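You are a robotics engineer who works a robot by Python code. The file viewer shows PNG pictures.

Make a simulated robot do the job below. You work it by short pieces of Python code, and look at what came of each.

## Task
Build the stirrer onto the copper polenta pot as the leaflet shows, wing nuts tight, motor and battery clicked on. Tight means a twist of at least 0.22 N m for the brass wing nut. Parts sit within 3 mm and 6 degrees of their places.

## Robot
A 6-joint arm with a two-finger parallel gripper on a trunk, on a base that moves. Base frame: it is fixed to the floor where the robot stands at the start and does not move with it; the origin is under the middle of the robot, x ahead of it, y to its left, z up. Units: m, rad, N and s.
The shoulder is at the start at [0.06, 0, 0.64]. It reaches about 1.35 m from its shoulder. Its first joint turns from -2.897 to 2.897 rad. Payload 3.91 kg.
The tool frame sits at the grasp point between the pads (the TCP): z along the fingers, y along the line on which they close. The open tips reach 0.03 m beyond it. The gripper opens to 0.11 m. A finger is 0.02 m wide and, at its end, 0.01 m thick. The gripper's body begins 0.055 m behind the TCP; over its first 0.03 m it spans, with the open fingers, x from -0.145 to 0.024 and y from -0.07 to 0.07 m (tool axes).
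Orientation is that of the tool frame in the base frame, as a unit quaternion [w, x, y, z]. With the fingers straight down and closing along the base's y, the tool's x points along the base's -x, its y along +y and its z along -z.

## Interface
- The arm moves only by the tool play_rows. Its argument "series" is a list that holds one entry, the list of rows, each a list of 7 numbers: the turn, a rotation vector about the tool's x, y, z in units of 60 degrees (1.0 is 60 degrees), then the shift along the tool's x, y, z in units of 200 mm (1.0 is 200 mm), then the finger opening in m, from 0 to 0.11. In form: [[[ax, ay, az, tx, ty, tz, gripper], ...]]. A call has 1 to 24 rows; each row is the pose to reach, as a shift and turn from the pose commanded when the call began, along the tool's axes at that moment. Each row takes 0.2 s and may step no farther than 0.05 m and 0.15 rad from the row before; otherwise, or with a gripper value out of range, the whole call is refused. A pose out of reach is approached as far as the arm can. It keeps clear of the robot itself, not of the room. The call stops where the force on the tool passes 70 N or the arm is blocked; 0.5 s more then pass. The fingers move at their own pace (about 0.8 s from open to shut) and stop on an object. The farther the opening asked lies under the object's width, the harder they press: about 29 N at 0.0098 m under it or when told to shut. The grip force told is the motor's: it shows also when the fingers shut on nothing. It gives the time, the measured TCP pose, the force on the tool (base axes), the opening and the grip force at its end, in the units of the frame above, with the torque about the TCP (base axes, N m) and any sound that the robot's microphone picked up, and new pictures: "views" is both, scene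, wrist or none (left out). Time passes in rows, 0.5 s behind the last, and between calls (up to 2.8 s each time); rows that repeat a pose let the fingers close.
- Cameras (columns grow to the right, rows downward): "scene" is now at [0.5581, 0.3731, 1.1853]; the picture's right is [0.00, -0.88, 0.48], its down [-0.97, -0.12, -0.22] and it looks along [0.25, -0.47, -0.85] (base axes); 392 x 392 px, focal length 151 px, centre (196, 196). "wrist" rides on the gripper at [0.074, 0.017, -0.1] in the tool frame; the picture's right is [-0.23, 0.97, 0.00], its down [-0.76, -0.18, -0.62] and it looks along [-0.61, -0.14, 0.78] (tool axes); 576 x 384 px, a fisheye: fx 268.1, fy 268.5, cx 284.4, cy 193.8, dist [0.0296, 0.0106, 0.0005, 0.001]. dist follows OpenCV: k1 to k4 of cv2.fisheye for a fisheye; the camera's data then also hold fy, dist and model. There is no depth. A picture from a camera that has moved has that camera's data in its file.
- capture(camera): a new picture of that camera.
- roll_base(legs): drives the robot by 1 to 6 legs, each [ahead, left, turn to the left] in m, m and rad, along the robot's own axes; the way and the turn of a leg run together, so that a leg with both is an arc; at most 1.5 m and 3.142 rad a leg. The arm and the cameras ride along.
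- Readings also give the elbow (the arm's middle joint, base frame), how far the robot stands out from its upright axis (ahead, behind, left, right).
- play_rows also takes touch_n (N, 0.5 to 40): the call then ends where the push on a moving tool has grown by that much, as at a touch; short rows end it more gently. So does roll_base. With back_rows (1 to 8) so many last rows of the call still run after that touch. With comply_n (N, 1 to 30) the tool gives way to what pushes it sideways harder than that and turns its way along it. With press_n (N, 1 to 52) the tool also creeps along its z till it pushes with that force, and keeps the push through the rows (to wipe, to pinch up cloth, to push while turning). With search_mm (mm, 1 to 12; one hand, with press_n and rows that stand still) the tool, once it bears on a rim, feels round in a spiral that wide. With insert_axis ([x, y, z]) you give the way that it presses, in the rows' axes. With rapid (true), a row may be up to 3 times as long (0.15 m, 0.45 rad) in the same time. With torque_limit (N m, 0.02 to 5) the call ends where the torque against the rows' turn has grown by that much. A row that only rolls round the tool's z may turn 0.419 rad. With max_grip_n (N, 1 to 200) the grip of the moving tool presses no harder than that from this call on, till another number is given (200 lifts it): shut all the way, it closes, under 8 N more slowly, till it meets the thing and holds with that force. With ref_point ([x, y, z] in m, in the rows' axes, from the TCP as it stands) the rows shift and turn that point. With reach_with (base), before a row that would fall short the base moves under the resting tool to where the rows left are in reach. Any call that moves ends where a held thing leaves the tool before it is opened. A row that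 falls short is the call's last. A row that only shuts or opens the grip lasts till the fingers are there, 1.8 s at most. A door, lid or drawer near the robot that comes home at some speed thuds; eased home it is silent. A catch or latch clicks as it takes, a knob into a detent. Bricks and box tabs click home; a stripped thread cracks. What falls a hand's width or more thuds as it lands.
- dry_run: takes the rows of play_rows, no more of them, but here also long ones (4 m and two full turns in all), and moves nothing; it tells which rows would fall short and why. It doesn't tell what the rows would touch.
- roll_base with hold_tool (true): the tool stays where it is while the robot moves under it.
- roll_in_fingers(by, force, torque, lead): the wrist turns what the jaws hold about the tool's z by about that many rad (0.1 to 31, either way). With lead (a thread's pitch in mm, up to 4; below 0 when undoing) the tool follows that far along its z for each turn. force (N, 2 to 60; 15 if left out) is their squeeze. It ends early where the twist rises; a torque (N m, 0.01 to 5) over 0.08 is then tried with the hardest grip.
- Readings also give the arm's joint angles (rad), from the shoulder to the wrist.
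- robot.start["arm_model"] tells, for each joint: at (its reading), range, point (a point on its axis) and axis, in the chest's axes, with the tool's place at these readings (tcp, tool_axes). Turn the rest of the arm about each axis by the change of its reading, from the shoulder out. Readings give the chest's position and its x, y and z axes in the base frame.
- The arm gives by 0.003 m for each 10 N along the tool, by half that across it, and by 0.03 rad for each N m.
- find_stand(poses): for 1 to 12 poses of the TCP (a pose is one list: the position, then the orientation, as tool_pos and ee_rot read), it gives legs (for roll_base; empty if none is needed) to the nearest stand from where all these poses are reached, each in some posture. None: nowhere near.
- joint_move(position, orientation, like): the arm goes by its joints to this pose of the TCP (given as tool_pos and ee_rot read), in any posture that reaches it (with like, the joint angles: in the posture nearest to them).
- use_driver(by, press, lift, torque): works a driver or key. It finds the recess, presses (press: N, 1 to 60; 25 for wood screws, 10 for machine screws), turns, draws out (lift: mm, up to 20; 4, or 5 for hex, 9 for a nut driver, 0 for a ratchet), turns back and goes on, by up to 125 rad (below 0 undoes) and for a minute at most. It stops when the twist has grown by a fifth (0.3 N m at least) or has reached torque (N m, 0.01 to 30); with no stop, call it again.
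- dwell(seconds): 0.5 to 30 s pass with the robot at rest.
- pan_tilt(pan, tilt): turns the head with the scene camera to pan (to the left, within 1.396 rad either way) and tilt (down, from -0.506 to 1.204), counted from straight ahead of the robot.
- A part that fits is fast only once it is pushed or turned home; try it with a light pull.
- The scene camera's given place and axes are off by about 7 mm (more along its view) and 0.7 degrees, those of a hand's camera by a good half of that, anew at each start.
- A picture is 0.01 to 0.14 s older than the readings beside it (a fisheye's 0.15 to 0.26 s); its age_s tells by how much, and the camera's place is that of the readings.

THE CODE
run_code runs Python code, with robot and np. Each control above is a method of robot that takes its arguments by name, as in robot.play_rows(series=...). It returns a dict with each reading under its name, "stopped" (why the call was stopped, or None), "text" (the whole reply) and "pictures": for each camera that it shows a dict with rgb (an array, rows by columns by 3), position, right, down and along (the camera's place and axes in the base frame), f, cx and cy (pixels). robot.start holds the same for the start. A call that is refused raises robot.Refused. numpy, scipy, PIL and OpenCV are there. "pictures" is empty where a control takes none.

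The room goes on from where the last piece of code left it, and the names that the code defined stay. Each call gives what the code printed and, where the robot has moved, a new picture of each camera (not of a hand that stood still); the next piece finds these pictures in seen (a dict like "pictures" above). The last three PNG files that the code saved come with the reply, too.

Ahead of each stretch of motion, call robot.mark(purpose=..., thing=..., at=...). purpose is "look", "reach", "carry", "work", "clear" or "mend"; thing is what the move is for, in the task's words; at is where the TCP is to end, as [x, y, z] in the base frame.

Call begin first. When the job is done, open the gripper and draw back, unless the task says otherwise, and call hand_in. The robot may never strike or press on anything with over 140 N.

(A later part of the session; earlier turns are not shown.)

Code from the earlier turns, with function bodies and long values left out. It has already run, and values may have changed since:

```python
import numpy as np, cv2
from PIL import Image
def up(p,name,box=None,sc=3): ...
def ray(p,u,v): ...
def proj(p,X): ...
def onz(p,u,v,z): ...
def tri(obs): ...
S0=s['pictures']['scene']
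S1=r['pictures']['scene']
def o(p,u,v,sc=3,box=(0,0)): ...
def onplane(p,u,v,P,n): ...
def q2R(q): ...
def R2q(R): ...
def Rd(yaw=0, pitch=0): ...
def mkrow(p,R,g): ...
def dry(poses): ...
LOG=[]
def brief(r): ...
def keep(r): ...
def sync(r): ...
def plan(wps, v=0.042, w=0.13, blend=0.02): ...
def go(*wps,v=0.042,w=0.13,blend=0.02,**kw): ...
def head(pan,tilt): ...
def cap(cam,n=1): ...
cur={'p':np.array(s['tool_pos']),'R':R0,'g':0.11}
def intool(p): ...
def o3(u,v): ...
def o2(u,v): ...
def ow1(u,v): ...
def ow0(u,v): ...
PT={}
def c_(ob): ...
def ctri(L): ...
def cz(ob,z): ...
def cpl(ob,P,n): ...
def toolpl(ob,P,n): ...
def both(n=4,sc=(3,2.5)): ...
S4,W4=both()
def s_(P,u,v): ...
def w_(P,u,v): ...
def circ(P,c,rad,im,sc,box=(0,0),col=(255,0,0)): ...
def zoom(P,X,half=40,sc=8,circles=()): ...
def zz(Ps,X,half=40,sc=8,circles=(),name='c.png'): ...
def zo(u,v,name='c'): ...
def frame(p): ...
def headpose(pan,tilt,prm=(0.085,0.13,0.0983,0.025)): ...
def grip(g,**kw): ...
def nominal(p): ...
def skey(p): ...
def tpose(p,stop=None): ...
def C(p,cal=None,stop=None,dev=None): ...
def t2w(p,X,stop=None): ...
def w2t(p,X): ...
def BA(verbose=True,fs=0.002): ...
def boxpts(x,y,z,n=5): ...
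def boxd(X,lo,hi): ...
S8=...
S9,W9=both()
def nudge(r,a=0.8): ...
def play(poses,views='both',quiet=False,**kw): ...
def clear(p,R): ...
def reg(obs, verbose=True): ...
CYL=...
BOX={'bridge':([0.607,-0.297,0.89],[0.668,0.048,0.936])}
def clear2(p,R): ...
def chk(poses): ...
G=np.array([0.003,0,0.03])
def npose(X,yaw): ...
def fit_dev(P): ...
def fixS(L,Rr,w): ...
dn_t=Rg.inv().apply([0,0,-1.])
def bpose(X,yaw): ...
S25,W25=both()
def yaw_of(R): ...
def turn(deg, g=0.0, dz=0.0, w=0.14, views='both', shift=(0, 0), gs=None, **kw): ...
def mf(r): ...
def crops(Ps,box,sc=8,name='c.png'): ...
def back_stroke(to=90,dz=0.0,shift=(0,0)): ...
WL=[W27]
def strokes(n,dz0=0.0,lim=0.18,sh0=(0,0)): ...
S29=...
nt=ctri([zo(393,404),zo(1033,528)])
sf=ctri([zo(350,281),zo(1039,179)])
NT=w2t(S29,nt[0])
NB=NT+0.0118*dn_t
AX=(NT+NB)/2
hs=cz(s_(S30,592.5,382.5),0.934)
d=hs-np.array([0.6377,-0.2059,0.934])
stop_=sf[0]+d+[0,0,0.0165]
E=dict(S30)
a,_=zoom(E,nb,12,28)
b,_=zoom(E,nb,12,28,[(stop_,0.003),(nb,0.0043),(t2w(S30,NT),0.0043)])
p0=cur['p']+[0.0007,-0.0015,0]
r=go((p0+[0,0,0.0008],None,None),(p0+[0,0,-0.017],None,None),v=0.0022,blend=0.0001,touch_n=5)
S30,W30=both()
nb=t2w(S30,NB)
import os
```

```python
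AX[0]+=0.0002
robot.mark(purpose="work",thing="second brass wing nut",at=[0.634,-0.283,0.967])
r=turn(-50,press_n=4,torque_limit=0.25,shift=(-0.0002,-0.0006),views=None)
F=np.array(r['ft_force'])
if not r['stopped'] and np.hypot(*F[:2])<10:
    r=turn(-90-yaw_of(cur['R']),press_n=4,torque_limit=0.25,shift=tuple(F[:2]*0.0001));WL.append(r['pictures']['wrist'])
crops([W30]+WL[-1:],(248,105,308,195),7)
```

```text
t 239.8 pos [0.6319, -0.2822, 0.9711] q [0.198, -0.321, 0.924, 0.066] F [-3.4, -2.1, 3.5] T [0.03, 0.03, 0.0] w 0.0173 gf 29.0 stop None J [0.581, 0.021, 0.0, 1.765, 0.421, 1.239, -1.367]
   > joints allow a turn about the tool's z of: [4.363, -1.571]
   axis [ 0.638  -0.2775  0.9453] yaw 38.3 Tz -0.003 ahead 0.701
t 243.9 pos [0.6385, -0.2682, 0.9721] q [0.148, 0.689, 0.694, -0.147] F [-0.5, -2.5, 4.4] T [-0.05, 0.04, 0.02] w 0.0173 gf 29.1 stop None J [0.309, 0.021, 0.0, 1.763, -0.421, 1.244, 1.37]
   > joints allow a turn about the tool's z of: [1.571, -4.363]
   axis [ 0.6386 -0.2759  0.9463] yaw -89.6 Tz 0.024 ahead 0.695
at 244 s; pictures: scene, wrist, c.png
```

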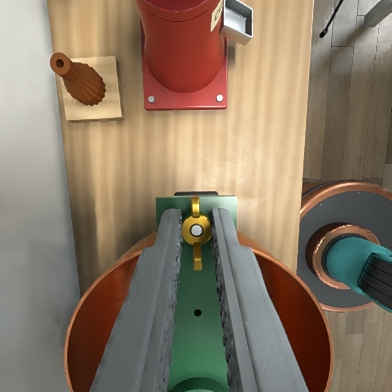

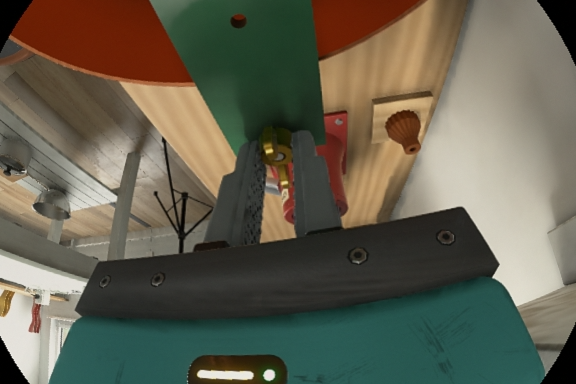

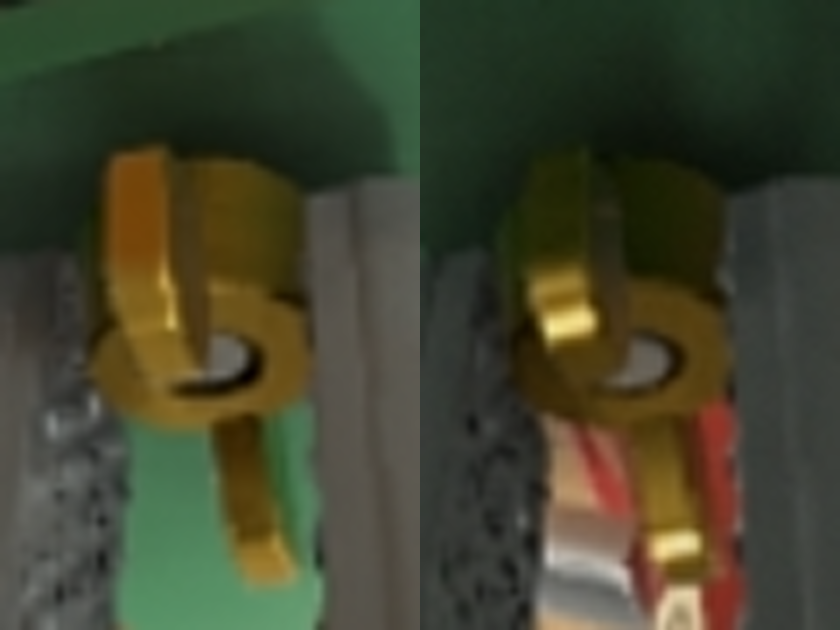

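```python
r=strokes(5,dz0=0.0009,sh0=(0,-0.0002),lim=0.2)
crops(WL[-5:],(248,105,308,195),5)
```

```text
t 251.2 pos [0.6387, -0.2854, 0.9702] q [-0.149, 0.693, -0.69, -0.147] F [-0.6, 0.3, -0.6] T [0.01, 0.0, -0.03] w 0.0267 gf 0.1 stop None J [0.569, 0.154, 0.0, 1.607, 0.354, 1.611, -2.173]
   > joints allow a turn about the tool's z of: [5.061, -0.698]
   axis [ 0.6388 -0.2777  0.9444] yaw 90.2 Tz -0.035 ahead 0.696
t 252.4 pos [0.6385, -0.2852, 0.9698] q [-0.149, 0.693, -0.69, -0.149] F [-1.5, -0.6, -0.4] T [-0.04, 0.01, 0.02] w 0.0173 gf 28.7 stop None J [0.569, 0.154, 0.0, 1.609, 0.354, 1.611, -2.173]
   > mean force: [-0.22, -0.11, 0.11]
   > joints allow a turn about the tool's z of: [5.061, -0.698]
   err [ 0.1 -0.1 -3.2] [ 0.0056 -0.0009  0.0041]
t 257.9 pos [0.6376, -0.2696, 0.9691] q [0.146, 0.693, 0.691, -0.145] F [-3.9, 1.3, -0.1] T [0.2, 0.06, -0.02] w 0.0173 gf 29.3 stop None J [0.314, 0.021, 0.0, 1.765, -0.415, 1.244, 1.374]
   > joints allow a turn about the tool's z of: [1.571, -4.363]
   axis [ 0.6376 -0.2771  0.9432] yaw -90.1 Tz 0.009 ahead 0.695
--- stroke 1
t 264.3 pos [0.6384, -0.2865, 0.9701] q [0.148, -0.691, 0.692, 0.147] F [-0.7, -0.3, 0.0] T [0.05, -0.01, 0.0] w 0.0268 gf 0.1 stop None J [0.569, 0.152, 0.0, 1.609, 0.354, 1.609, -2.168]
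   > joints allow a turn about the tool's z of: [5.061, -0.698]
   axis [ 0.6384 -0.2788  0.9443] yaw 89.9 Tz -0.005 ahead 0.695
t 264.9 pos [0.6379, -0.2863, 0.9698] q [0.149, -0.691, 0.692, 0.147] F [-0.5, 0.0, 0.3] T [-0.01, -0.05, 0.02] w 0.0173 gf 29.0 stop None J [0.569, 0.152, 0.0, 1.611, 0.354, 1.609, -2.168]
   > mean force: [-0.54, 0.25, 0.24]
   > joints allow a turn about the tool's z of: [5.061, -0.698]
   err [-0.5 -1.2 -2.6] [ 0.0028 -0.0025 -0.002 ]
t 270.1 pos [0.637, -0.271, 0.9688] q [0.148, 0.69, 0.693, -0.148] F [-5.6, -4.2, 1.5] T [-0.04, 0.11, 0.0] w 0.0173 gf 29.4 stop None J [0.311, 0.023, 0.0, 1.766, -0.426, 1.243, 1.374]
   > joints allow a turn about the tool's z of: [1.571, -4.363]
   axis [ 0.637  -0.2787  0.943 ] yaw -89.8 Tz 0.043 ahead 0.695
--- stroke 2
t 276.8 pos [0.6384, -0.286, 0.968] q [-0.151, 0.693, -0.69, -0.146] F [0.1, -0.6, -0.2] T [0.01, 0.01, -0.01] w 0.0266 gf 0.1 stop None J [0.571, 0.15, 0.0, 1.613, 0.356, 1.606, -2.176]
   > joints allow a turn about the tool's z of: [5.061, -0.698]
   axis [ 0.6386 -0.2782  0.9422] yaw 90.2 Tz -0.009 ahead 0.694
t 277.3 pos [0.6383, -0.2859, 0.9683] q [-0.149, 0.694, -0.689, -0.147] F [-0.4, 0.8, 0.2] T [-0.01, 0.01, 0.02] w 0.0173 gf 29.0 stop None J [0.571, 0.152, 0.0, 1.613, 0.356, 1.607, -2.175]
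   > mean force: [-0.28, 0.46, 0.01]
   > joints allow a turn about the tool's z of: [5.061, -0.698]
   err [-0.1 -0.8 -3.5] [ 0.0028 -0.0042  0.0063]
t 282.6 pos [0.6374, -0.2709, 0.9689] q [0.149, 0.691, 0.692, -0.147] F [-2.4, -6.1, 2.1] T [-0.01, 0.11, 0.02] w 0.0173 gf 28.9 stop None J [0.312, 0.021, 0.0, 1.768, -0.426, 1.241, 1.375]
   > joints allow a turn about the tool's z of: [1.571, -4.363]
   axis [ 0.6375 -0.2786  0.9431] yaw -89.9 Tz 0.039 ahead 0.694
--- stroke 3
t 289.3 pos [0.6393, -0.2868, 0.9679] q [-0.149, 0.693, -0.69, -0.147] F [-1.0, 0.4, -0.1] T [-0.01, 0.0, -0.04] w 0.027 gf 0.0 stop None J [0.571, 0.154, 0.0, 1.611, 0.354, 1.607, -2.176]
   > joints allow a turn about the tool's z of: [5.061, -0.698]
   axis [ 0.6394 -0.2791  0.9421] yaw 90.2 Tz -0.048 ahead 0.696
t 289.8 pos [0.6389, -0.2866, 0.9681] q [0.149, -0.691, 0.692, 0.148] F [-1.3, -2.7, -0.4] T [-0.06, -0.01, 0.06] w 0.0173 gf 29.4 stop None J [0.571, 0.154, 0.0, 1.613, 0.354, 1.606, -2.168]
   > mean force: [-0.94, -1.24, -0.22]
   > joints allow a turn about the tool's z of: [5.061, -0.698]
   err [ 0.5 -1.5 -3. ] [ 0.0042 -0.0011 -0.0017]
t 295.0 pos [0.6373, -0.2689, 0.9688] q [0.149, 0.689, 0.694, -0.147] F [-0.6, -4.8, 1.4] T [-0.04, -0.01, 0.03] w 0.0173 gf 29.0 stop None J [0.312, 0.021, 0.0, 1.77, -0.426, 1.237, 1.37]
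   > joints allow a turn about the tool's z of: [1.571, -4.363]
   axis [ 0.6374 -0.2766  0.943 ] yaw -89.6 Tz 0.035 ahead 0.694
--- stroke 4
t 301.7 pos [0.6365, -0.2853, 0.9676] q [0.15, -0.691, 0.692, 0.145] F [0.8, -0.5, 0.0] T [-0.02, -0.03, -0.02] w 0.0268 gf 0.0 stop None J [0.571, 0.148, 0.0, 1.618, 0.354, 1.6, -2.173]
   > joints allow a turn about the tool's z of: [5.061, -0.698]
   axis [ 0.6367 -0.2776  0.9418] yaw 89.8 Tz -0.014 ahead 0.693
t 302.3 pos [0.6368, -0.2852, 0.9671] q [0.15, -0.691, 0.692, 0.145] F [1.1, 0.6, 0.6] T [0.0, 0.02, 0.01] w 0.0173 gf 28.9 stop None J [0.571, 0.15, 0.0, 1.618, 0.354, 1.6, -2.171]
   > mean force: [0.34, 0.1, 0.34]
   > joints allow a turn about the tool's z of: [5.061, -0.698]
   err [-1.6 -0.1 -3.4] [ 0.0014 -0.0066 -0.0029]
t 307.6 pos [0.6373, -0.2733, 0.967] q [0.148, 0.691, 0.692, -0.148] F [-3.7, -5.7, 2.2] T [-0.28, 0.2, 0.04] w 0.0173 gf 28.7 stop None J [0.314, 0.021, 0.0, 1.772, -0.424, 1.237, 1.372]
   > joints allow a turn about the tool's z of: [1.571, -4.363]
   axis [ 0.6373 -0.281   0.9412] yaw -89.9 Tz 0.069 ahead 0.694
--- stroke 5
at 308 s; pictures: scene, wrist, c.png
```

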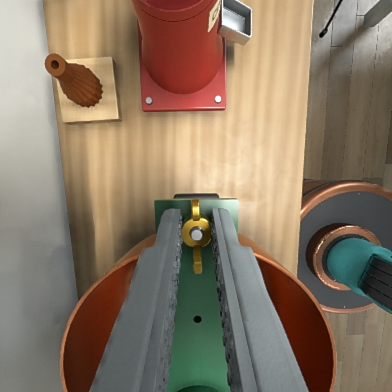

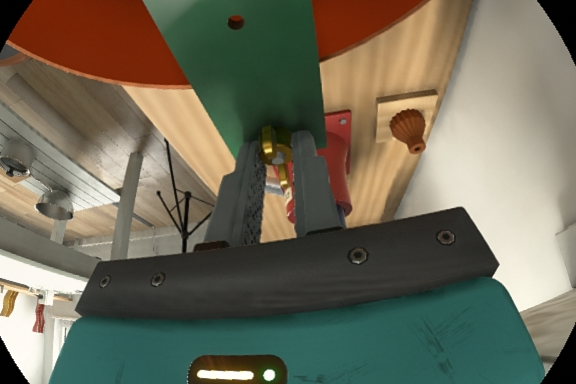

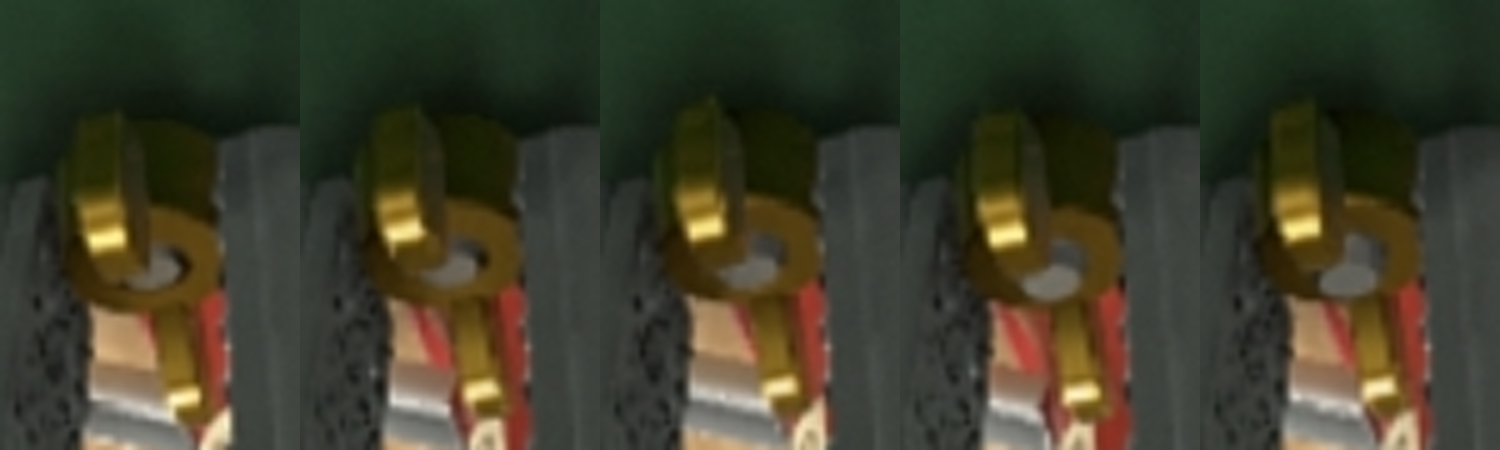

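```python
r=back_stroke(shift=(-0.0003,-0.0003))
if not r['stopped']:
    r=turn(-90,w=0.07,dz=-0.0003,torque_limit=0.26);WL.append(r['pictures']['wrist'])
crops([x['pictures']['scene'] for x in LOG[-6:] if 'scene' in x['pictures']],(170,185,235,285),7,'d.png')
```

```text
t 315.0 pos [0.6379, -0.2849, 0.967] q [-0.15, 0.692, -0.691, -0.146] F [0.3, -0.2, 0.0] T [0.02, 0.0, 0.0] w 0.0266 gf 0.0 stop None J [0.569, 0.152, 0.0, 1.616, 0.354, 1.6, -2.171]
   > joints allow a turn about the tool's z of: [5.061, -0.698]
   axis [ 0.638  -0.2772  0.9412] yaw 90.0 Tz 0.002 ahead 0.695
t 315.6 pos [0.6374, -0.285, 0.967] q [0.149, -0.691, 0.692, 0.148] F [-1.2, 0.3, 1.5] T [0.03, 0.05, 0.01] w 0.017 gf 29.3 stop None J [0.569, 0.152, 0.0, 1.616, 0.354, 1.604, -2.171]
   > mean force: [-1.21, 0.01, 0.59]
   > joints allow a turn about the tool's z of: [5.061, -0.698]
   err [-0.7  0.4 -2.9] [ 0.0042 -0.0011 -0.0017]
t 317.7 pos [0.6342, -0.2837, 0.9666] q [0.17, -0.565, 0.798, 0.122] F [-1.7, -1.0, 1.6] T [-0.02, -0.03, -0.15] w 0.017 gf 28.8 stop stopped in row 7: the torque grew by the amount asked; the commanded pose is now the measured one J [0.586, 0.106, 0.0, 1.672, 0.41, 1.478, -1.88]
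   > joints allow a turn about the tool's z of: [4.887, -1.047]
   > stopped in row 7: the torque grew by the amount asked; the commanded pose is now the measured one
   axis [ 0.6367 -0.2764  0.9408] yaw 70.6 Tz -0.16 ahead 0.689
at 318 s; pictures: scene, wrist, d.png
```

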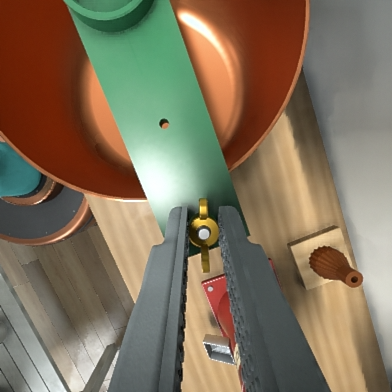

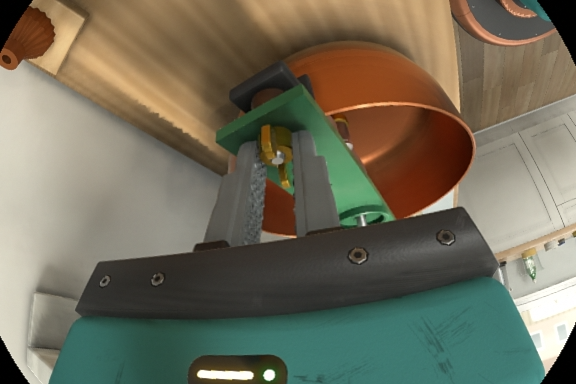

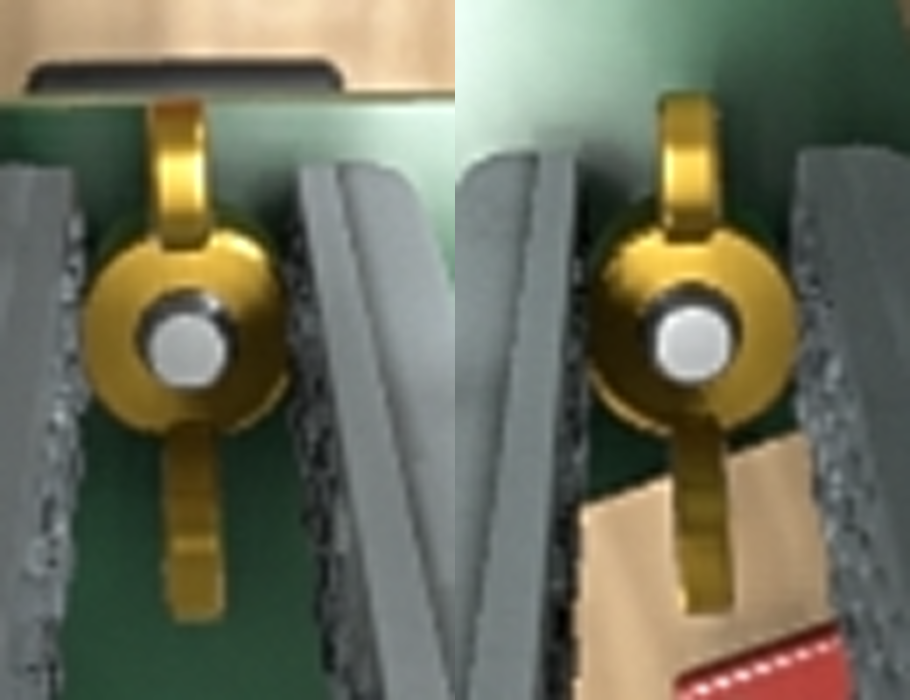

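```python
sync(r)
r=turn(-30,w=0.022,torque_limit=0.46);WL.append(r['pictures']['wrist'])
crops([x['pictures']['scene'] for x in LOG[-2:] if 'scene' in x['pictures']],(170,185,235,285),7,'d.png')
```

```text
t 324.1 pos [0.6318, -0.2816, 0.9667] q [0.195, -0.349, 0.913, 0.073] F [1.4, -4.0, -0.5] T [-0.12, 0.07, 0.34] w 0.0178 gf 29.1 stop None J [0.585, 0.03, 0.0, 1.761, 0.426, 1.26, -1.429]
   > joints allow a turn about the tool's z of: [4.363, -1.571]
   axis [ 0.6376 -0.2765  0.9409] yaw 41.8 Tz 0.37 ahead 0.701
at 324 s; pictures: scene, wrist, d.png
```

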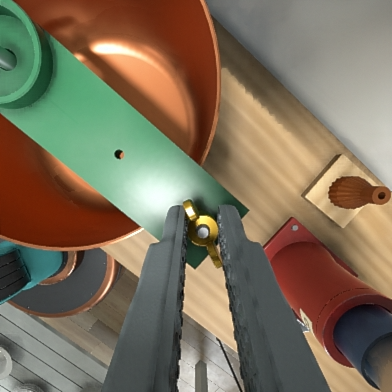

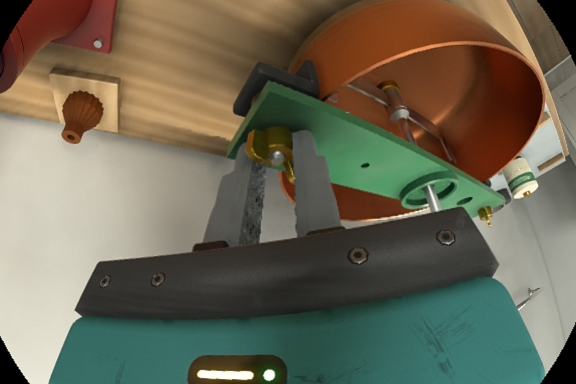

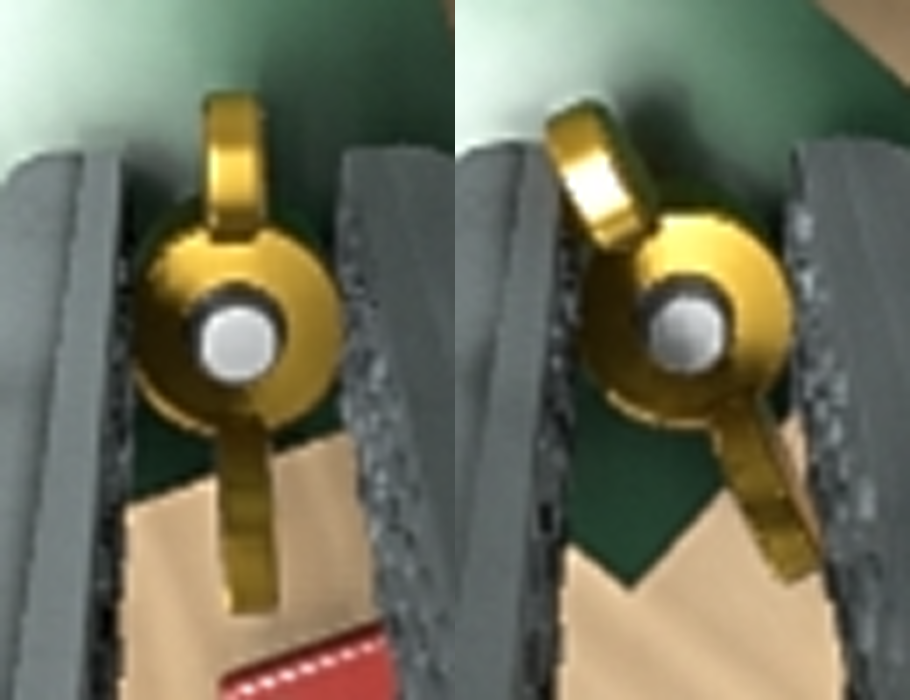

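```python
S31=cap('scene',4);W31=cap('wrist',6);up(W31,'a.png',box=(220,40,540,260),sc=4)
sync(r)
print('bracket',ctri([o(S0,770,322),o(S1,441,431)]),cpl(o(S0,770,322),[0.836,0,0],[1,0,0]),cpl(o(S0,833,362),[0,0.1,0],[0,1,0]),cpl(o(S1,478,478),[0,0.1,0],[0,1,0]))
fu=ctri([w_(W4,934,66),s_(S8,822,433),w_(W9,454,472),s_(S9,976,455)]);print('funnel',fu)
th=PT['thermo'];og=PT['orange'];print(th,og)
zz([W4,S8,W9],fu[0],75,3,[(fu[0],0.028)])
zz([W4,S25,S9],(th+og)/2,55,4,[(th,0.0185),(th-[0,0,0.014],0.0185),(og,0.0105),([og[0],og[1],0.812],0.0105)],name='d.png')
CYL['sR']=(0.638,-0.277,0.024,0.96);CYL['funnel']=(fu[0][0],fu[0][1],0.029,0.892)
BOX['bracket']=([0.76,0.07,0.99],[0.9,0.112,1.06])
FING=np.vstack([boxpts((-.01,.01),(s_*0.014,s_*0.03),(-.055,0.0),3) for s_ in (1,-1)])
def s_(P,u,v): return o(P,u,v,3)
def cyld(X,c): x,y,rad,z=c;a=np.hypot(X[:,0]-x,X[:,1]-y)-rad;b=X[:,2]-z;return float((np.hypot(np.maximum(a,0),np.maximum(b,0))+np.minimum(np.maximum(a,b),0)).min())
res_=[]
for yaw in range(-130,-40,10):
  for pi in (10,14,18,22,26,30):
    R=Rd(yaw,pi);p=np.array([og[0],og[1],0.8235])-R.apply(G);c=clear2(p,R);c['fing']=cyld(p+R.apply(FING),CYL['thermo']);k=min(c,key=c.get);res_.append((round(c[k],4),yaw,pi,k))
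print(sorted(res_)[::-1][:12]);print([x for x in res_ if x[1]==-90])
```

```text
bracket (array([0.8323, 0.1238, 1.0174]), [0.0, 0.0]) [0.836  0.1205 1.0151] [0.7848 0.1    1.0449] [0.795  0.1    1.0414]
funnel (array([0.6731, 0.2344, 0.8893]), [1.9, 1.0, 1.4, 1.7])
[0.6749 0.1361 0.9028] [0.7194 0.1345 0.8327]
[(0.0038, -130, 18, 'cam'), (0.0031, -120, 22, 'fing'), (0.0023, -120, 26, 'head'), (0.0011, -120, 18, 'fing'), (0.0006, -110, 26, 'fing'), (-0.0002, -120, 30, 'wrist'), (-0.0009, -120, 14, 'fing'), (-0.0009, -130, 22, 'cam'), (-0.0012, -110, 22, 'fing'), (-0.0013, -110, 30, 'funnel'), (-0.0018, -100, 30, 'fing'), (-0.0018, -130, 14, 'bracket')]
[(-0.0046, -90, 10, 'fing'), (-0.0046, -90, 14, 'fing'), (-0.0046, -90, 18, 'fing'), (-0.0046, -90, 22, 'fing'), (-0.0046, -90, 26, 'fing'), (-0.0044, -90, 30, 'fing')]
at 324 s; pictures: a.png, c.png, d.png
```

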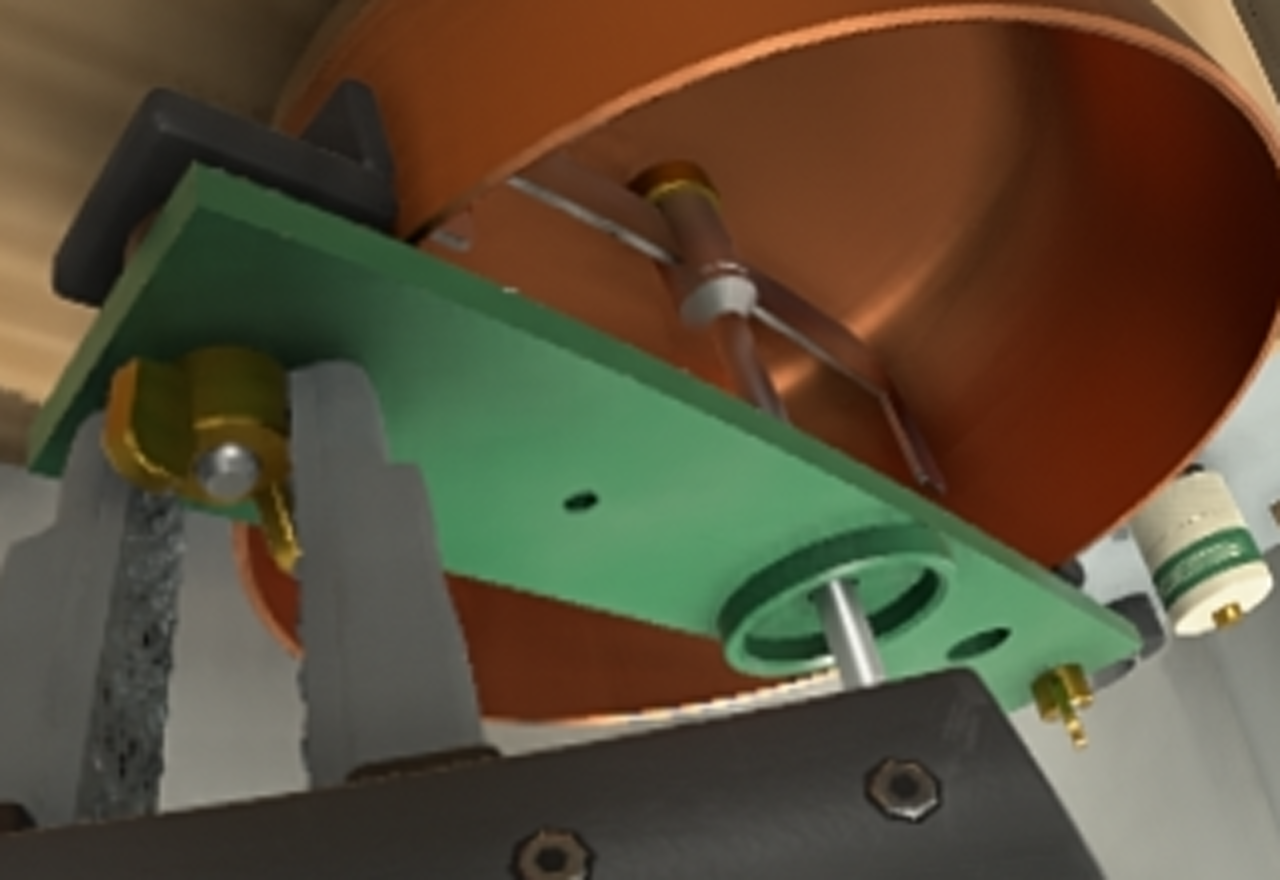

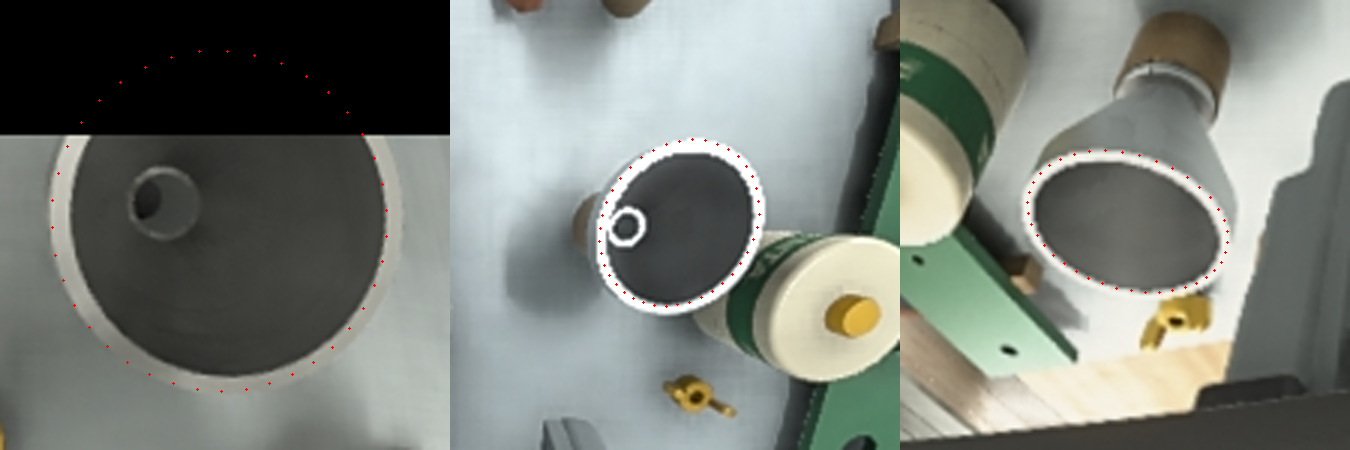

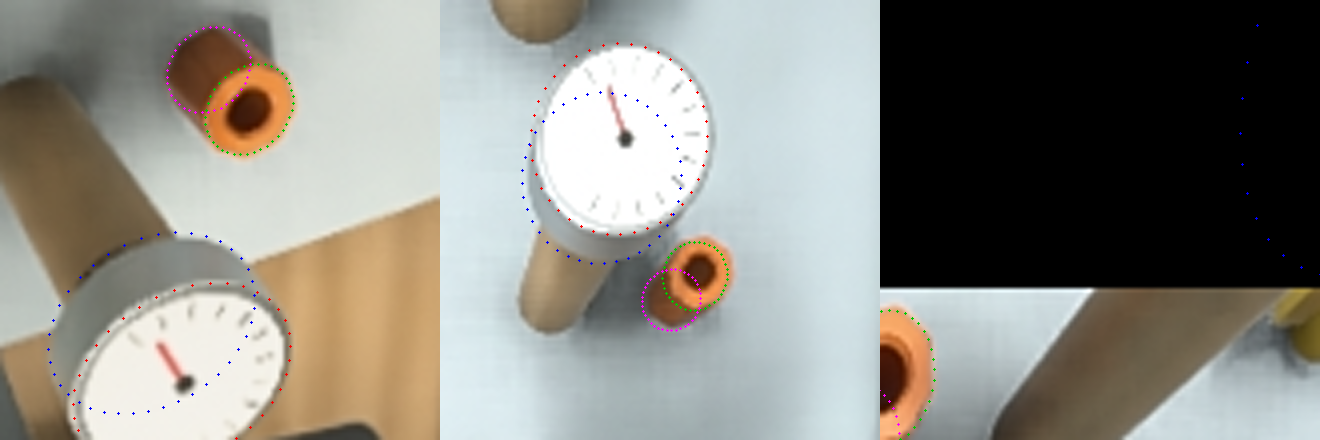

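```python
BOX['bracket']=([0.77,0.09,1.012],[0.9,0.122,1.06]);CYL['funnel']=(0.6742,0.2355,0.030,0.891)
def fing(w): return np.vstack([boxpts((-.01,.01),(sg*w/2,sg*(w/2+.016)),(-.055,0.0),3) for sg in (1,-1)]+[boxpts((-.01,.01),(sg*w/2,sg*(w/2+.012)),(0,.03),3) for sg in (1,-1)])
def thermd(X):
    a=np.hypot(X[:,0]-th[0],X[:,1]-th[1]);b=np.maximum(X[:,2]-0.904,0.886-X[:,2])
    return float(min((np.hypot(np.maximum(a-.0195,0),np.maximum(b,0))+np.minimum(np.maximum(a-.0195,b),0)).min(),cyld(X,(th[0],th[1],.01,.89))))
res_=[]
for yaw in range(-130,-39,10):
  for pi in (14,18,22,26,30,35,40):
    R=Rd(yaw,pi);p=np.array([og[0],og[1],0.8235])-R.apply(G);c=clear2(p,R);c['fing']=thermd(p+R.apply(fing(.029)));k=min(c,key=c.get);res_.append((round(c[k],4),yaw,pi,k))
print(sorted(res_)[::-1][:12])
for yaw,pi in [(-90,24),(-100,22),(-100,26),(-80,30)]:
    R=Rd(yaw,pi);p=np.array([og[0],og[1],0.8235])-R.apply(G);print(yaw,pi)
    for d in (0,0.02,0.04,0.06,0.08,0.1,0.13):
        q=p-R.apply([0,0,d]);c=clear2(q,R);c['fing']=thermd(q+R.apply(fing(.029)));print('  ',d,{k:round(v,3) for k,v in c.items() if v<0.02})
```

```text
[(0.0054, -120, 18, 'fing'), (0.0051, -120, 14, 'fing'), (0.0041, -90, 30, 'fing'), (0.0039, -110, 18, 'fing'), (0.0038, -130, 18, 'cam'), (0.0037, -110, 22, 'head'), (0.0037, -120, 22, 'head'), (0.0034, -90, 35, 'funnel'), (0.0033, -130, 14, 'bracket'), (0.0028, -100, 22, 'fing'), (0.0025, -100, 30, 'funnel'), (0.0023, -100, 26, 'head')]
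-90 24
   0 {'thermo': 0.005, 'funnel': 0.02, 'bracket': 0.016, 'head': 0.003, 'fing': -0.0}
   0.02 {'bracket': 0.016, 'head': -0.003, 'fing': -0.0}
   0.04 {'bracket': 0.016, 'head': 0.001, 'fing': 0.001}
   0.06 {'bracket': 0.016, 'head': -0.002, 'fing': 0.002}
   0.08 {'bracket': 0.016, 'head': 0.001, 'fing': 0.007}
   0.1 {'bracket': 0.016, 'head': 0.001}
   0.13 {'head': 0.016}
-100 22
   0 {'thermo': 0.007, 'funnel': 0.013, 'head': 0.004, 'fing': 0.003}
   0.02 {'bracket': 0.018, 'head': -0.006, 'fing': 0.003}
   0.04 {'bracket': 0.017, 'head': -0.009, 'fing': 0.005}
   0.06 {'bracket': 0.017, 'head': -0.007, 'fing': 0.005}
   0.08 {'bracket': 0.017, 'head': -0.008, 'fing': 0.01}
   0.1 {'bracket': 0.017, 'head': -0.007}
   0.13 {'bracket': 0.017, 'head': 0.002}
-100 26
   0 {'thermo': 0.008, 'funnel': 0.008, 'bracket': 0.018, 'head': 0.002, 'fing': 0.006}
   0.02 {'funnel': 0.018, 'bracket': 0.017, 'head': -0.003, 'fing': 0.006}
   0.04 {'bracket': 0.017, 'head': 0.003, 'fing': 0.008}
   0.06 {'bracket': 0.017, 'head': -0.003, 'fing': 0.008}
   0.08 {'bracket': 0.017, 'head': 0.003, 'fing': 0.015}
   0.1 {'bracket': 0.017, 'head': 0.004}
   0.13 {'head': 0.019}
-80 30
   0 {'thermo': 0.005, 'funnel': 0.002, 'bracket': 0.013, 'head': 0.015, 'fing': -0.0}
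   0.02 {'funnel': 0.016, 'bracket': 0.013, 'head': 0.015, 'fing': -0.0}
   0.04 {'bracket': 0.013, 'head': 0.015, 'fing': -0.0}
   0.06 {'bracket': 0.018, 'head': 0.014, 'fing': 0.001}
   0.08 {'head': 0.015, 'fing': 0.006}
   0.1 {'fing': 0.019}
   0.13 {}
at 324 s; pictures: none, as the robot has not moved
```

```python
Gm=np.array([-0.003,0,0.03])
res_=[]
for yaw in range(0,101,10):
  for pi in (-26,-22,-18,-15,-12,-8,-4,0,10,20,30):
    R=Rd(yaw,pi);p=np.array([og[0],og[1],0.8228])-R.apply(Gm if pi<0 else G);c=clear2(p,R);c['fing']=thermd(p+R.apply(fing(.029)));k=min(c,key=c.get);res_.append((round(c[k],4),yaw,pi,k))
print(sorted(res_)[::-1][:12])
for yaw,pi in [(60,-15),(55,-18),(65,-15)]:
    R=Rd(yaw,pi);p=np.array([og[0],og[1],0.8228])-R.apply(Gm);print(yaw,pi)
    for d in [(0,0,0),(0.002,0.005,0.02),(0.005,0.03,0.03),(0.01,0.045,0.04),(0.015,0.06,0.05),(0.015,0.07,0.07),(0.01,0.075,0.1),(0.0,0.08,0.14)]:
        q=p+d;c=clear2(q,R);X=q+R.apply(fing(.029));c['fing']=thermd(X);c['ff']=cyld(X,CYL['funnel']);print('  ',d,{k:round(v,3) for k,v in c.items() if v<0.022})
```

```text
[(0.0059, 70, -22, 'fing'), (0.0054, 60, -18, 'fing'), (0.0053, 60, -15, 'fing'), (0.0042, 70, -18, 'fing'), (0.0034, 60, -12, 'wrist'), (0.0021, 70, -15, 'fing'), (0.0018, 70, -26, 'funnel'), (0.0004, 60, -22, 'head'), (-0.0008, 70, -12, 'fing'), (-0.0022, 50, -12, 'head'), (-0.0029, 80, -18, 'funnel'), (-0.0029, 80, -22, 'funnel')]
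60 -15
   (0, 0, 0) {'thermo': 0.007, 'funnel': 0.013, 'bracket': 0.012, 'head': 0.01, 'wrist': 0.014, 'fing': 0.005}
   (0.002, 0.005, 0.02) {'bracket': 0.006, 'head': 0.008, 'wrist': 0.014, 'fing': 0.006}
   (0.005, 0.03, 0.03) {'head': 0.005, 'ff': 0.022}
   (0.01, 0.045, 0.04) {'head': -0.0, 'ff': 0.016}
   (0.015, 0.06, 0.05) {'body': 0.021, 'head': -0.006, 'wrist': 0.018, 'ff': 0.016}
   (0.015, 0.07, 0.07) {'body': 0.021, 'head': -0.006, 'wrist': 0.018, 'ff': 0.011}
   (0.01, 0.075, 0.1) {'head': -0.001}
   (0.0, 0.08, 0.14) {'head': 0.009}
55 -18
   (0, 0, 0) {'thermo': 0.011, 'funnel': 0.011, 'bracket': 0.013, 'head': -0.004, 'wrist': 0.02, 'fing': 0.006}
   (0.002, 0.005, 0.02) {'bracket': 0.008, 'head': -0.006, 'wrist': 0.018, 'fing': 0.01}
   (0.005, 0.03, 0.03) {'head': -0.01, 'wrist': 0.015}
   (0.01, 0.045, 0.04) {'body': 0.019, 'head': -0.015, 'wrist': 0.01, 'ff': 0.017}
   (0.015, 0.06, 0.05) {'body': 0.014, 'head': -0.02, 'wrist': 0.005, 'ff': 0.016}
   (0.015, 0.07, 0.07) {'body': 0.014, 'head': -0.02, 'wrist': 0.004, 'ff': 0.011}
   (0.01, 0.075, 0.1) {'body': 0.019, 'head': -0.015, 'wrist': 0.009}
   (0.0, 0.08, 0.14) {'head': -0.005, 'wrist': 0.019}
65 -15
   (0, 0, 0) {'thermo': 0.006, 'funnel': 0.014, 'bracket': 0.015, 'head': 0.02, 'wrist': 0.016, 'fing': 0.004}
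   (0.002, 0.005, 0.02) {'funnel': 0.022, 'bracket': 0.011, 'head': 0.018, 'wrist': 0.016, 'fing': 0.004}
   (0.005, 0.03, 0.03) {'head': 0.015, 'ff': 0.022}
   (0.01, 0.045, 0.04) {'head': 0.01, 'cam': 0.021, 'ff': 0.015}
   (0.015, 0.06, 0.05) {'head': 0.005, 'ff': 0.015}
   (0.015, 0.07, 0.07) {'head': 0.004, 'ff': 0.011}
   (0.01, 0.075, 0.1) {'head': 0.009}
   (0.0, 0.08, 0.14) {'head': 0.019}
at 324 s; pictures: none, as the robot has not moved
```

```python
Rg=Rd(64,-17);pg=np.array([og[0],og[1],0.8232])-Rg.apply(Gm)
def chkf(P):
    o_=[]
    for a,b in zip([(cur['p'],cur['R'],cur['g'])]+list(P[:-1]),P):
        for t in (.33,.66,1):
            X=a[0]+t*(b[0]-a[0])+b[1].apply(fing(max(a[2],b[2])))
            o_.append([thermd(X) if 'thermo' in CYL else 1]+[cyld(X,CYL[k]) for k in CYL if k not in('thermo','pot')])
    m=dict(zip(['thermo']+[k for k in CYL if k not in('thermo','pot')],np.round(np.min(o_,0),4)));print('fingers',{k:float(v) for k,v in m.items() if v<0.03})
P=plan([(cur['p']+[-0.008,-0.004,0.05],None,0.03),([0.575,-0.1,1.03],Rd(55,5),None),([0.59,0.2,1.02],Rg,0.027),(pg+[-0.005,0.08,0.14],None,None),(pg+[0.003,0.052,0.065],None,None),(pg+[0.002,0.014,0.03],None,None)],blend=0.014,v=0.04)
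print({k:round(v,4) for k,v in clear2(pg,Rg).items() if v<0.03},thermd(pg+Rg.apply(fing(.027))))
chkf(P)
if chk(P)>0.007:
    robot.mark(purpose="clear",thing="second brass wing nut",at=[0.624,-0.286,1.017])
    r=grip(0.03,views=None,quiet=True)
    P=[(p,R,max(g,0.027)) for p,R,g in P];P[:6]=[(p,R,0.03) for p,R,g in P[:6]]
    robot.mark(purpose="reach",thing="orange coupling",at=[float(x) for x in pg])
    r=play(P);print(r['stands out'])
    S32,W32=both()
    zz([S32,W32],(og+t2w(S32,Gm))/2,45,7,[(og,0.0105)])
```

```text
{'thermo': 0.0075, 'funnel': 0.0114, 'bracket': 0.0164, 'head': 0.0157, 'wrist': 0.0231} 0.006160416248720589
fingers {'thermo': 0.0092, 'funnel': 0.0118, 'sR': -0.0173}
clear {'funnel': 0.0267, 'bracket': 0.0205, 'head': 0.0126, 'cam': 0.0118, 'wrist': 0.0286} 22
t 331.0 pos [0.7302, 0.1508, 0.8853] q [-0.125, -0.518, 0.842, -0.078] F [-0.2, 0.0, -0.3] T [-0.01, 0.0, -0.01] w 0.0268 gf 0.1 stop None J [-0.286, 0.241, 0.0, 1.634, -0.216, 1.47, -0.773]
   > joints allow a turn about the tool's z of: [3.665, -2.094]
   err [ 6.2 -3.   2.5] [-0.0001 -0.002  -0.0137]
[0.82, 0.305, 0.305, 0.305]
at 331 s; pictures: scene, wrist, a.png, b.png, c.png
```

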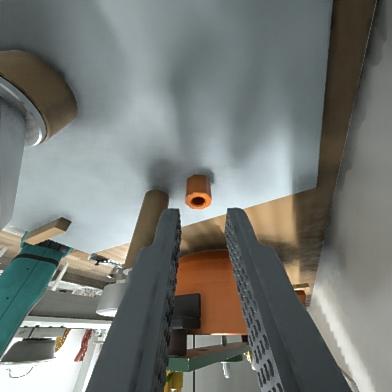

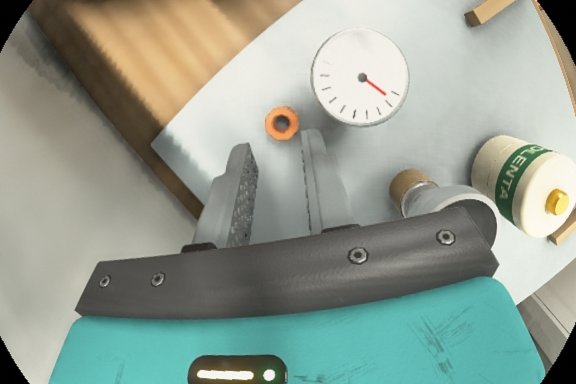

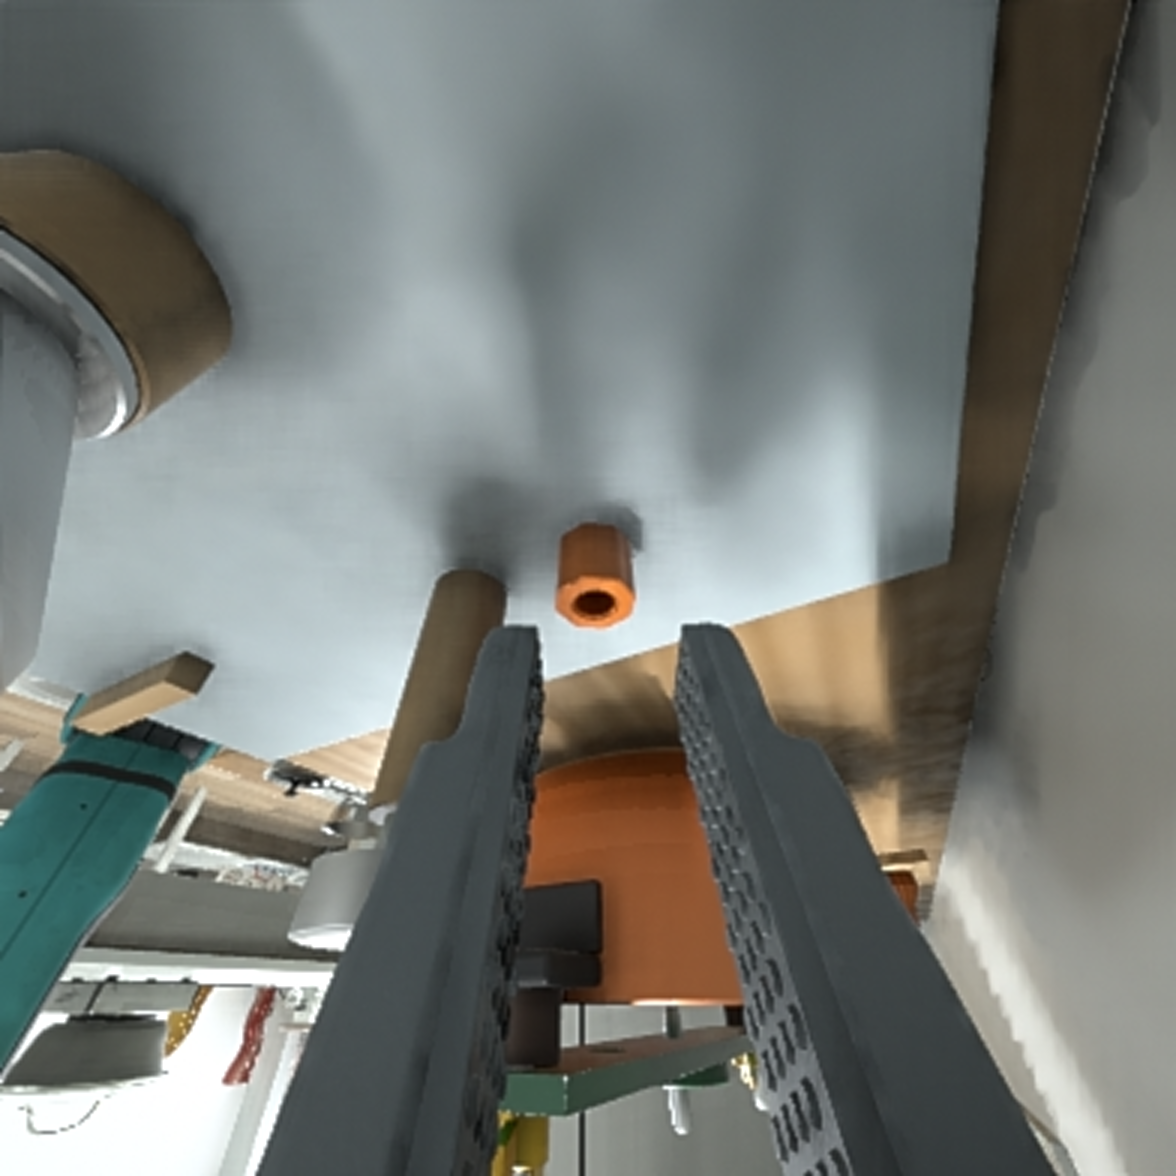

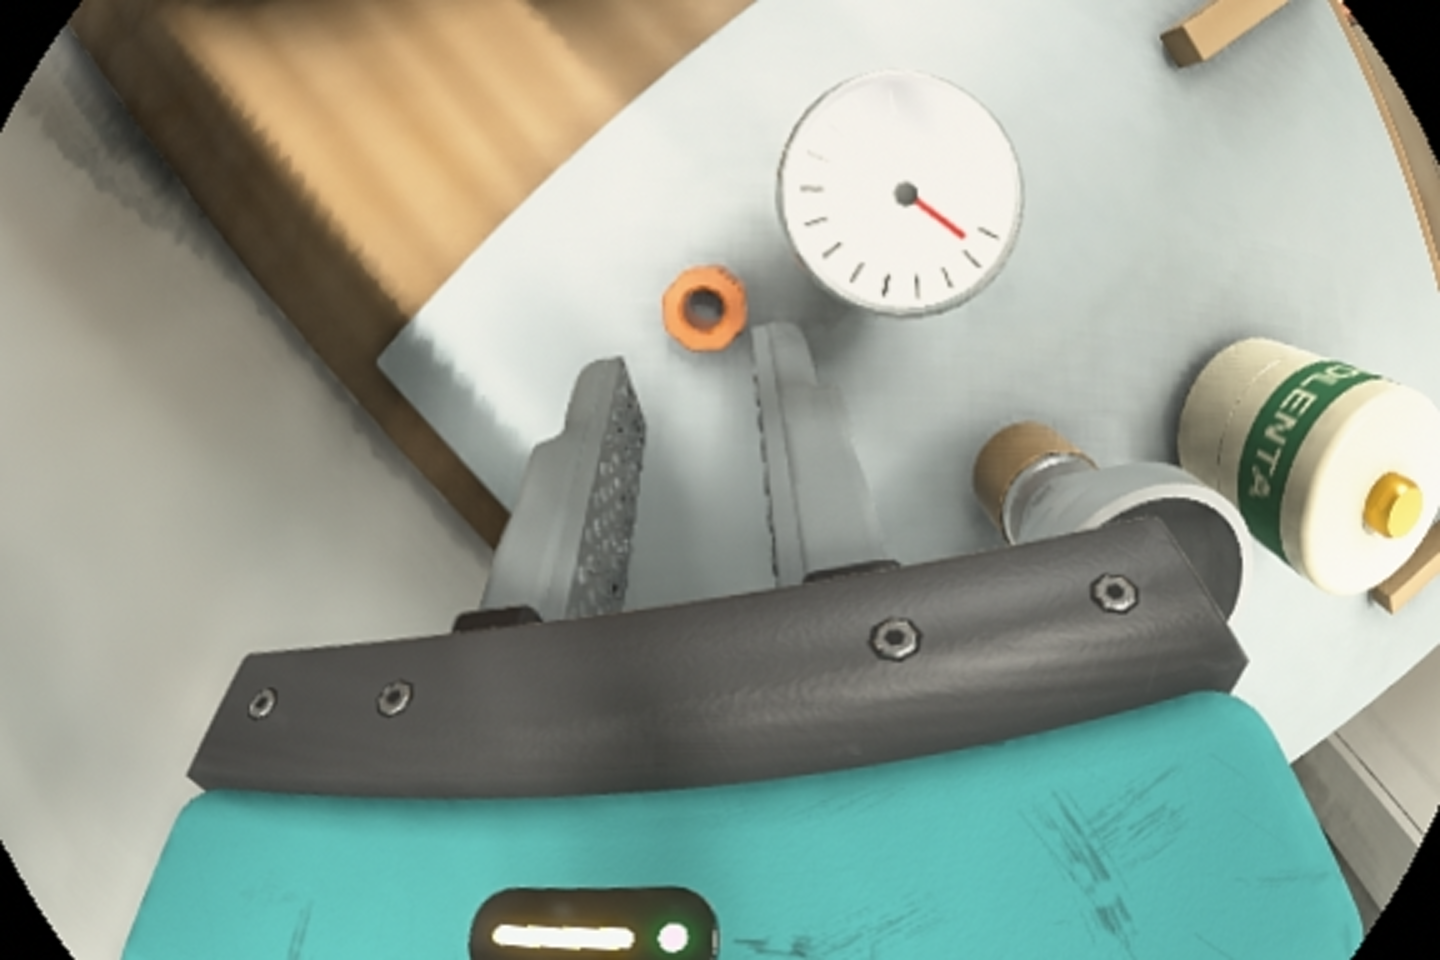

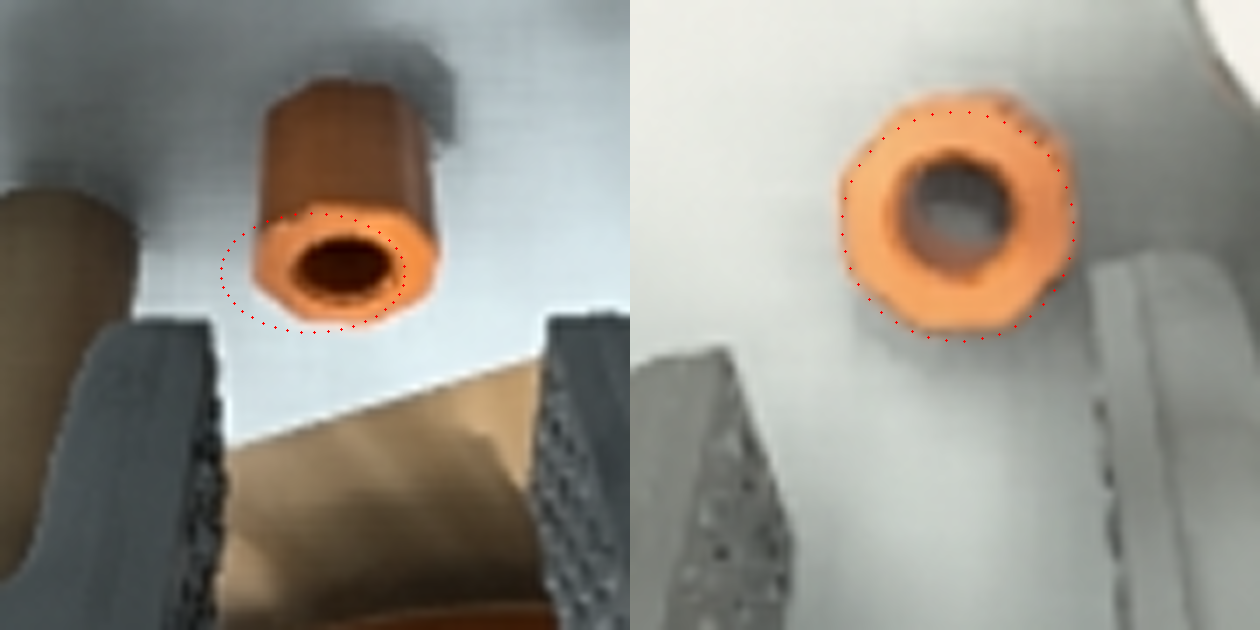

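```python
fixS(zo(211,320),zo(548,316),0.0268)
n,e=ctri([zo(346,269),zo(953,213)]);print(n,e,cz(w_(W32,906,194),0.903))
sync(r)
Rg=Rd(64,-17);pg=np.array([n[0]+0.0004,n[1]-0.0002,n[2]-0.0097])-Rg.apply(Gm)
r=go((pg+[0.001,0.003,0.014],Rg,None),(pg,None,None),v=0.005,blend=0.002,touch_n=3.5,views=None)
if not r['stopped']: r=grip(0.0)
S33,W33=both();S33['dev']=S32['dev']
zz([S33,W33],n,40,8)
os.remove('a.png')
```

```text
dev [-0.0039  0.0007] [ 0.1 -0.  -0.1  0. ]
[0.7189 0.1334 0.8315] [0.1, 0.1] [0.6748 0.1348 0.903 ]
t 333.4 pos [0.7235, 0.1403, 0.8515] q [-0.127, -0.522, 0.84, -0.079] F [-0.7, 0.8, 0.5] T [-0.01, -0.01, -0.01] w 0.0268 gf 0.1 stop None J [-0.274, 0.239, 0.0, 1.702, -0.223, 1.403, -0.778]
   > joints allow a turn about the tool's z of: [3.665, -2.094]
   err [1.6 1.8 0.2] [-0.0032  0.0014 -0.0049]
t 333.9 pos [0.7239, 0.1401, 0.8514] q [-0.127, -0.522, 0.84, -0.079] F [-0.8, -0.4, 0.4] T [0.0, 0.0, 0.01] w 0.0201 gf 29.0 stop None J [-0.274, 0.239, 0.0, 1.702, -0.223, 1.405, -0.778]
   > mean force: [-0.05, -0.06, 0.57]
   > joints allow a turn about the tool's z of: [3.665, -2.094]
   err [2.  1.6 0.1] [-0.0032  0.0014 -0.0049]
at 334 s; pictures: scene, wrist, b.png, c.png
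```

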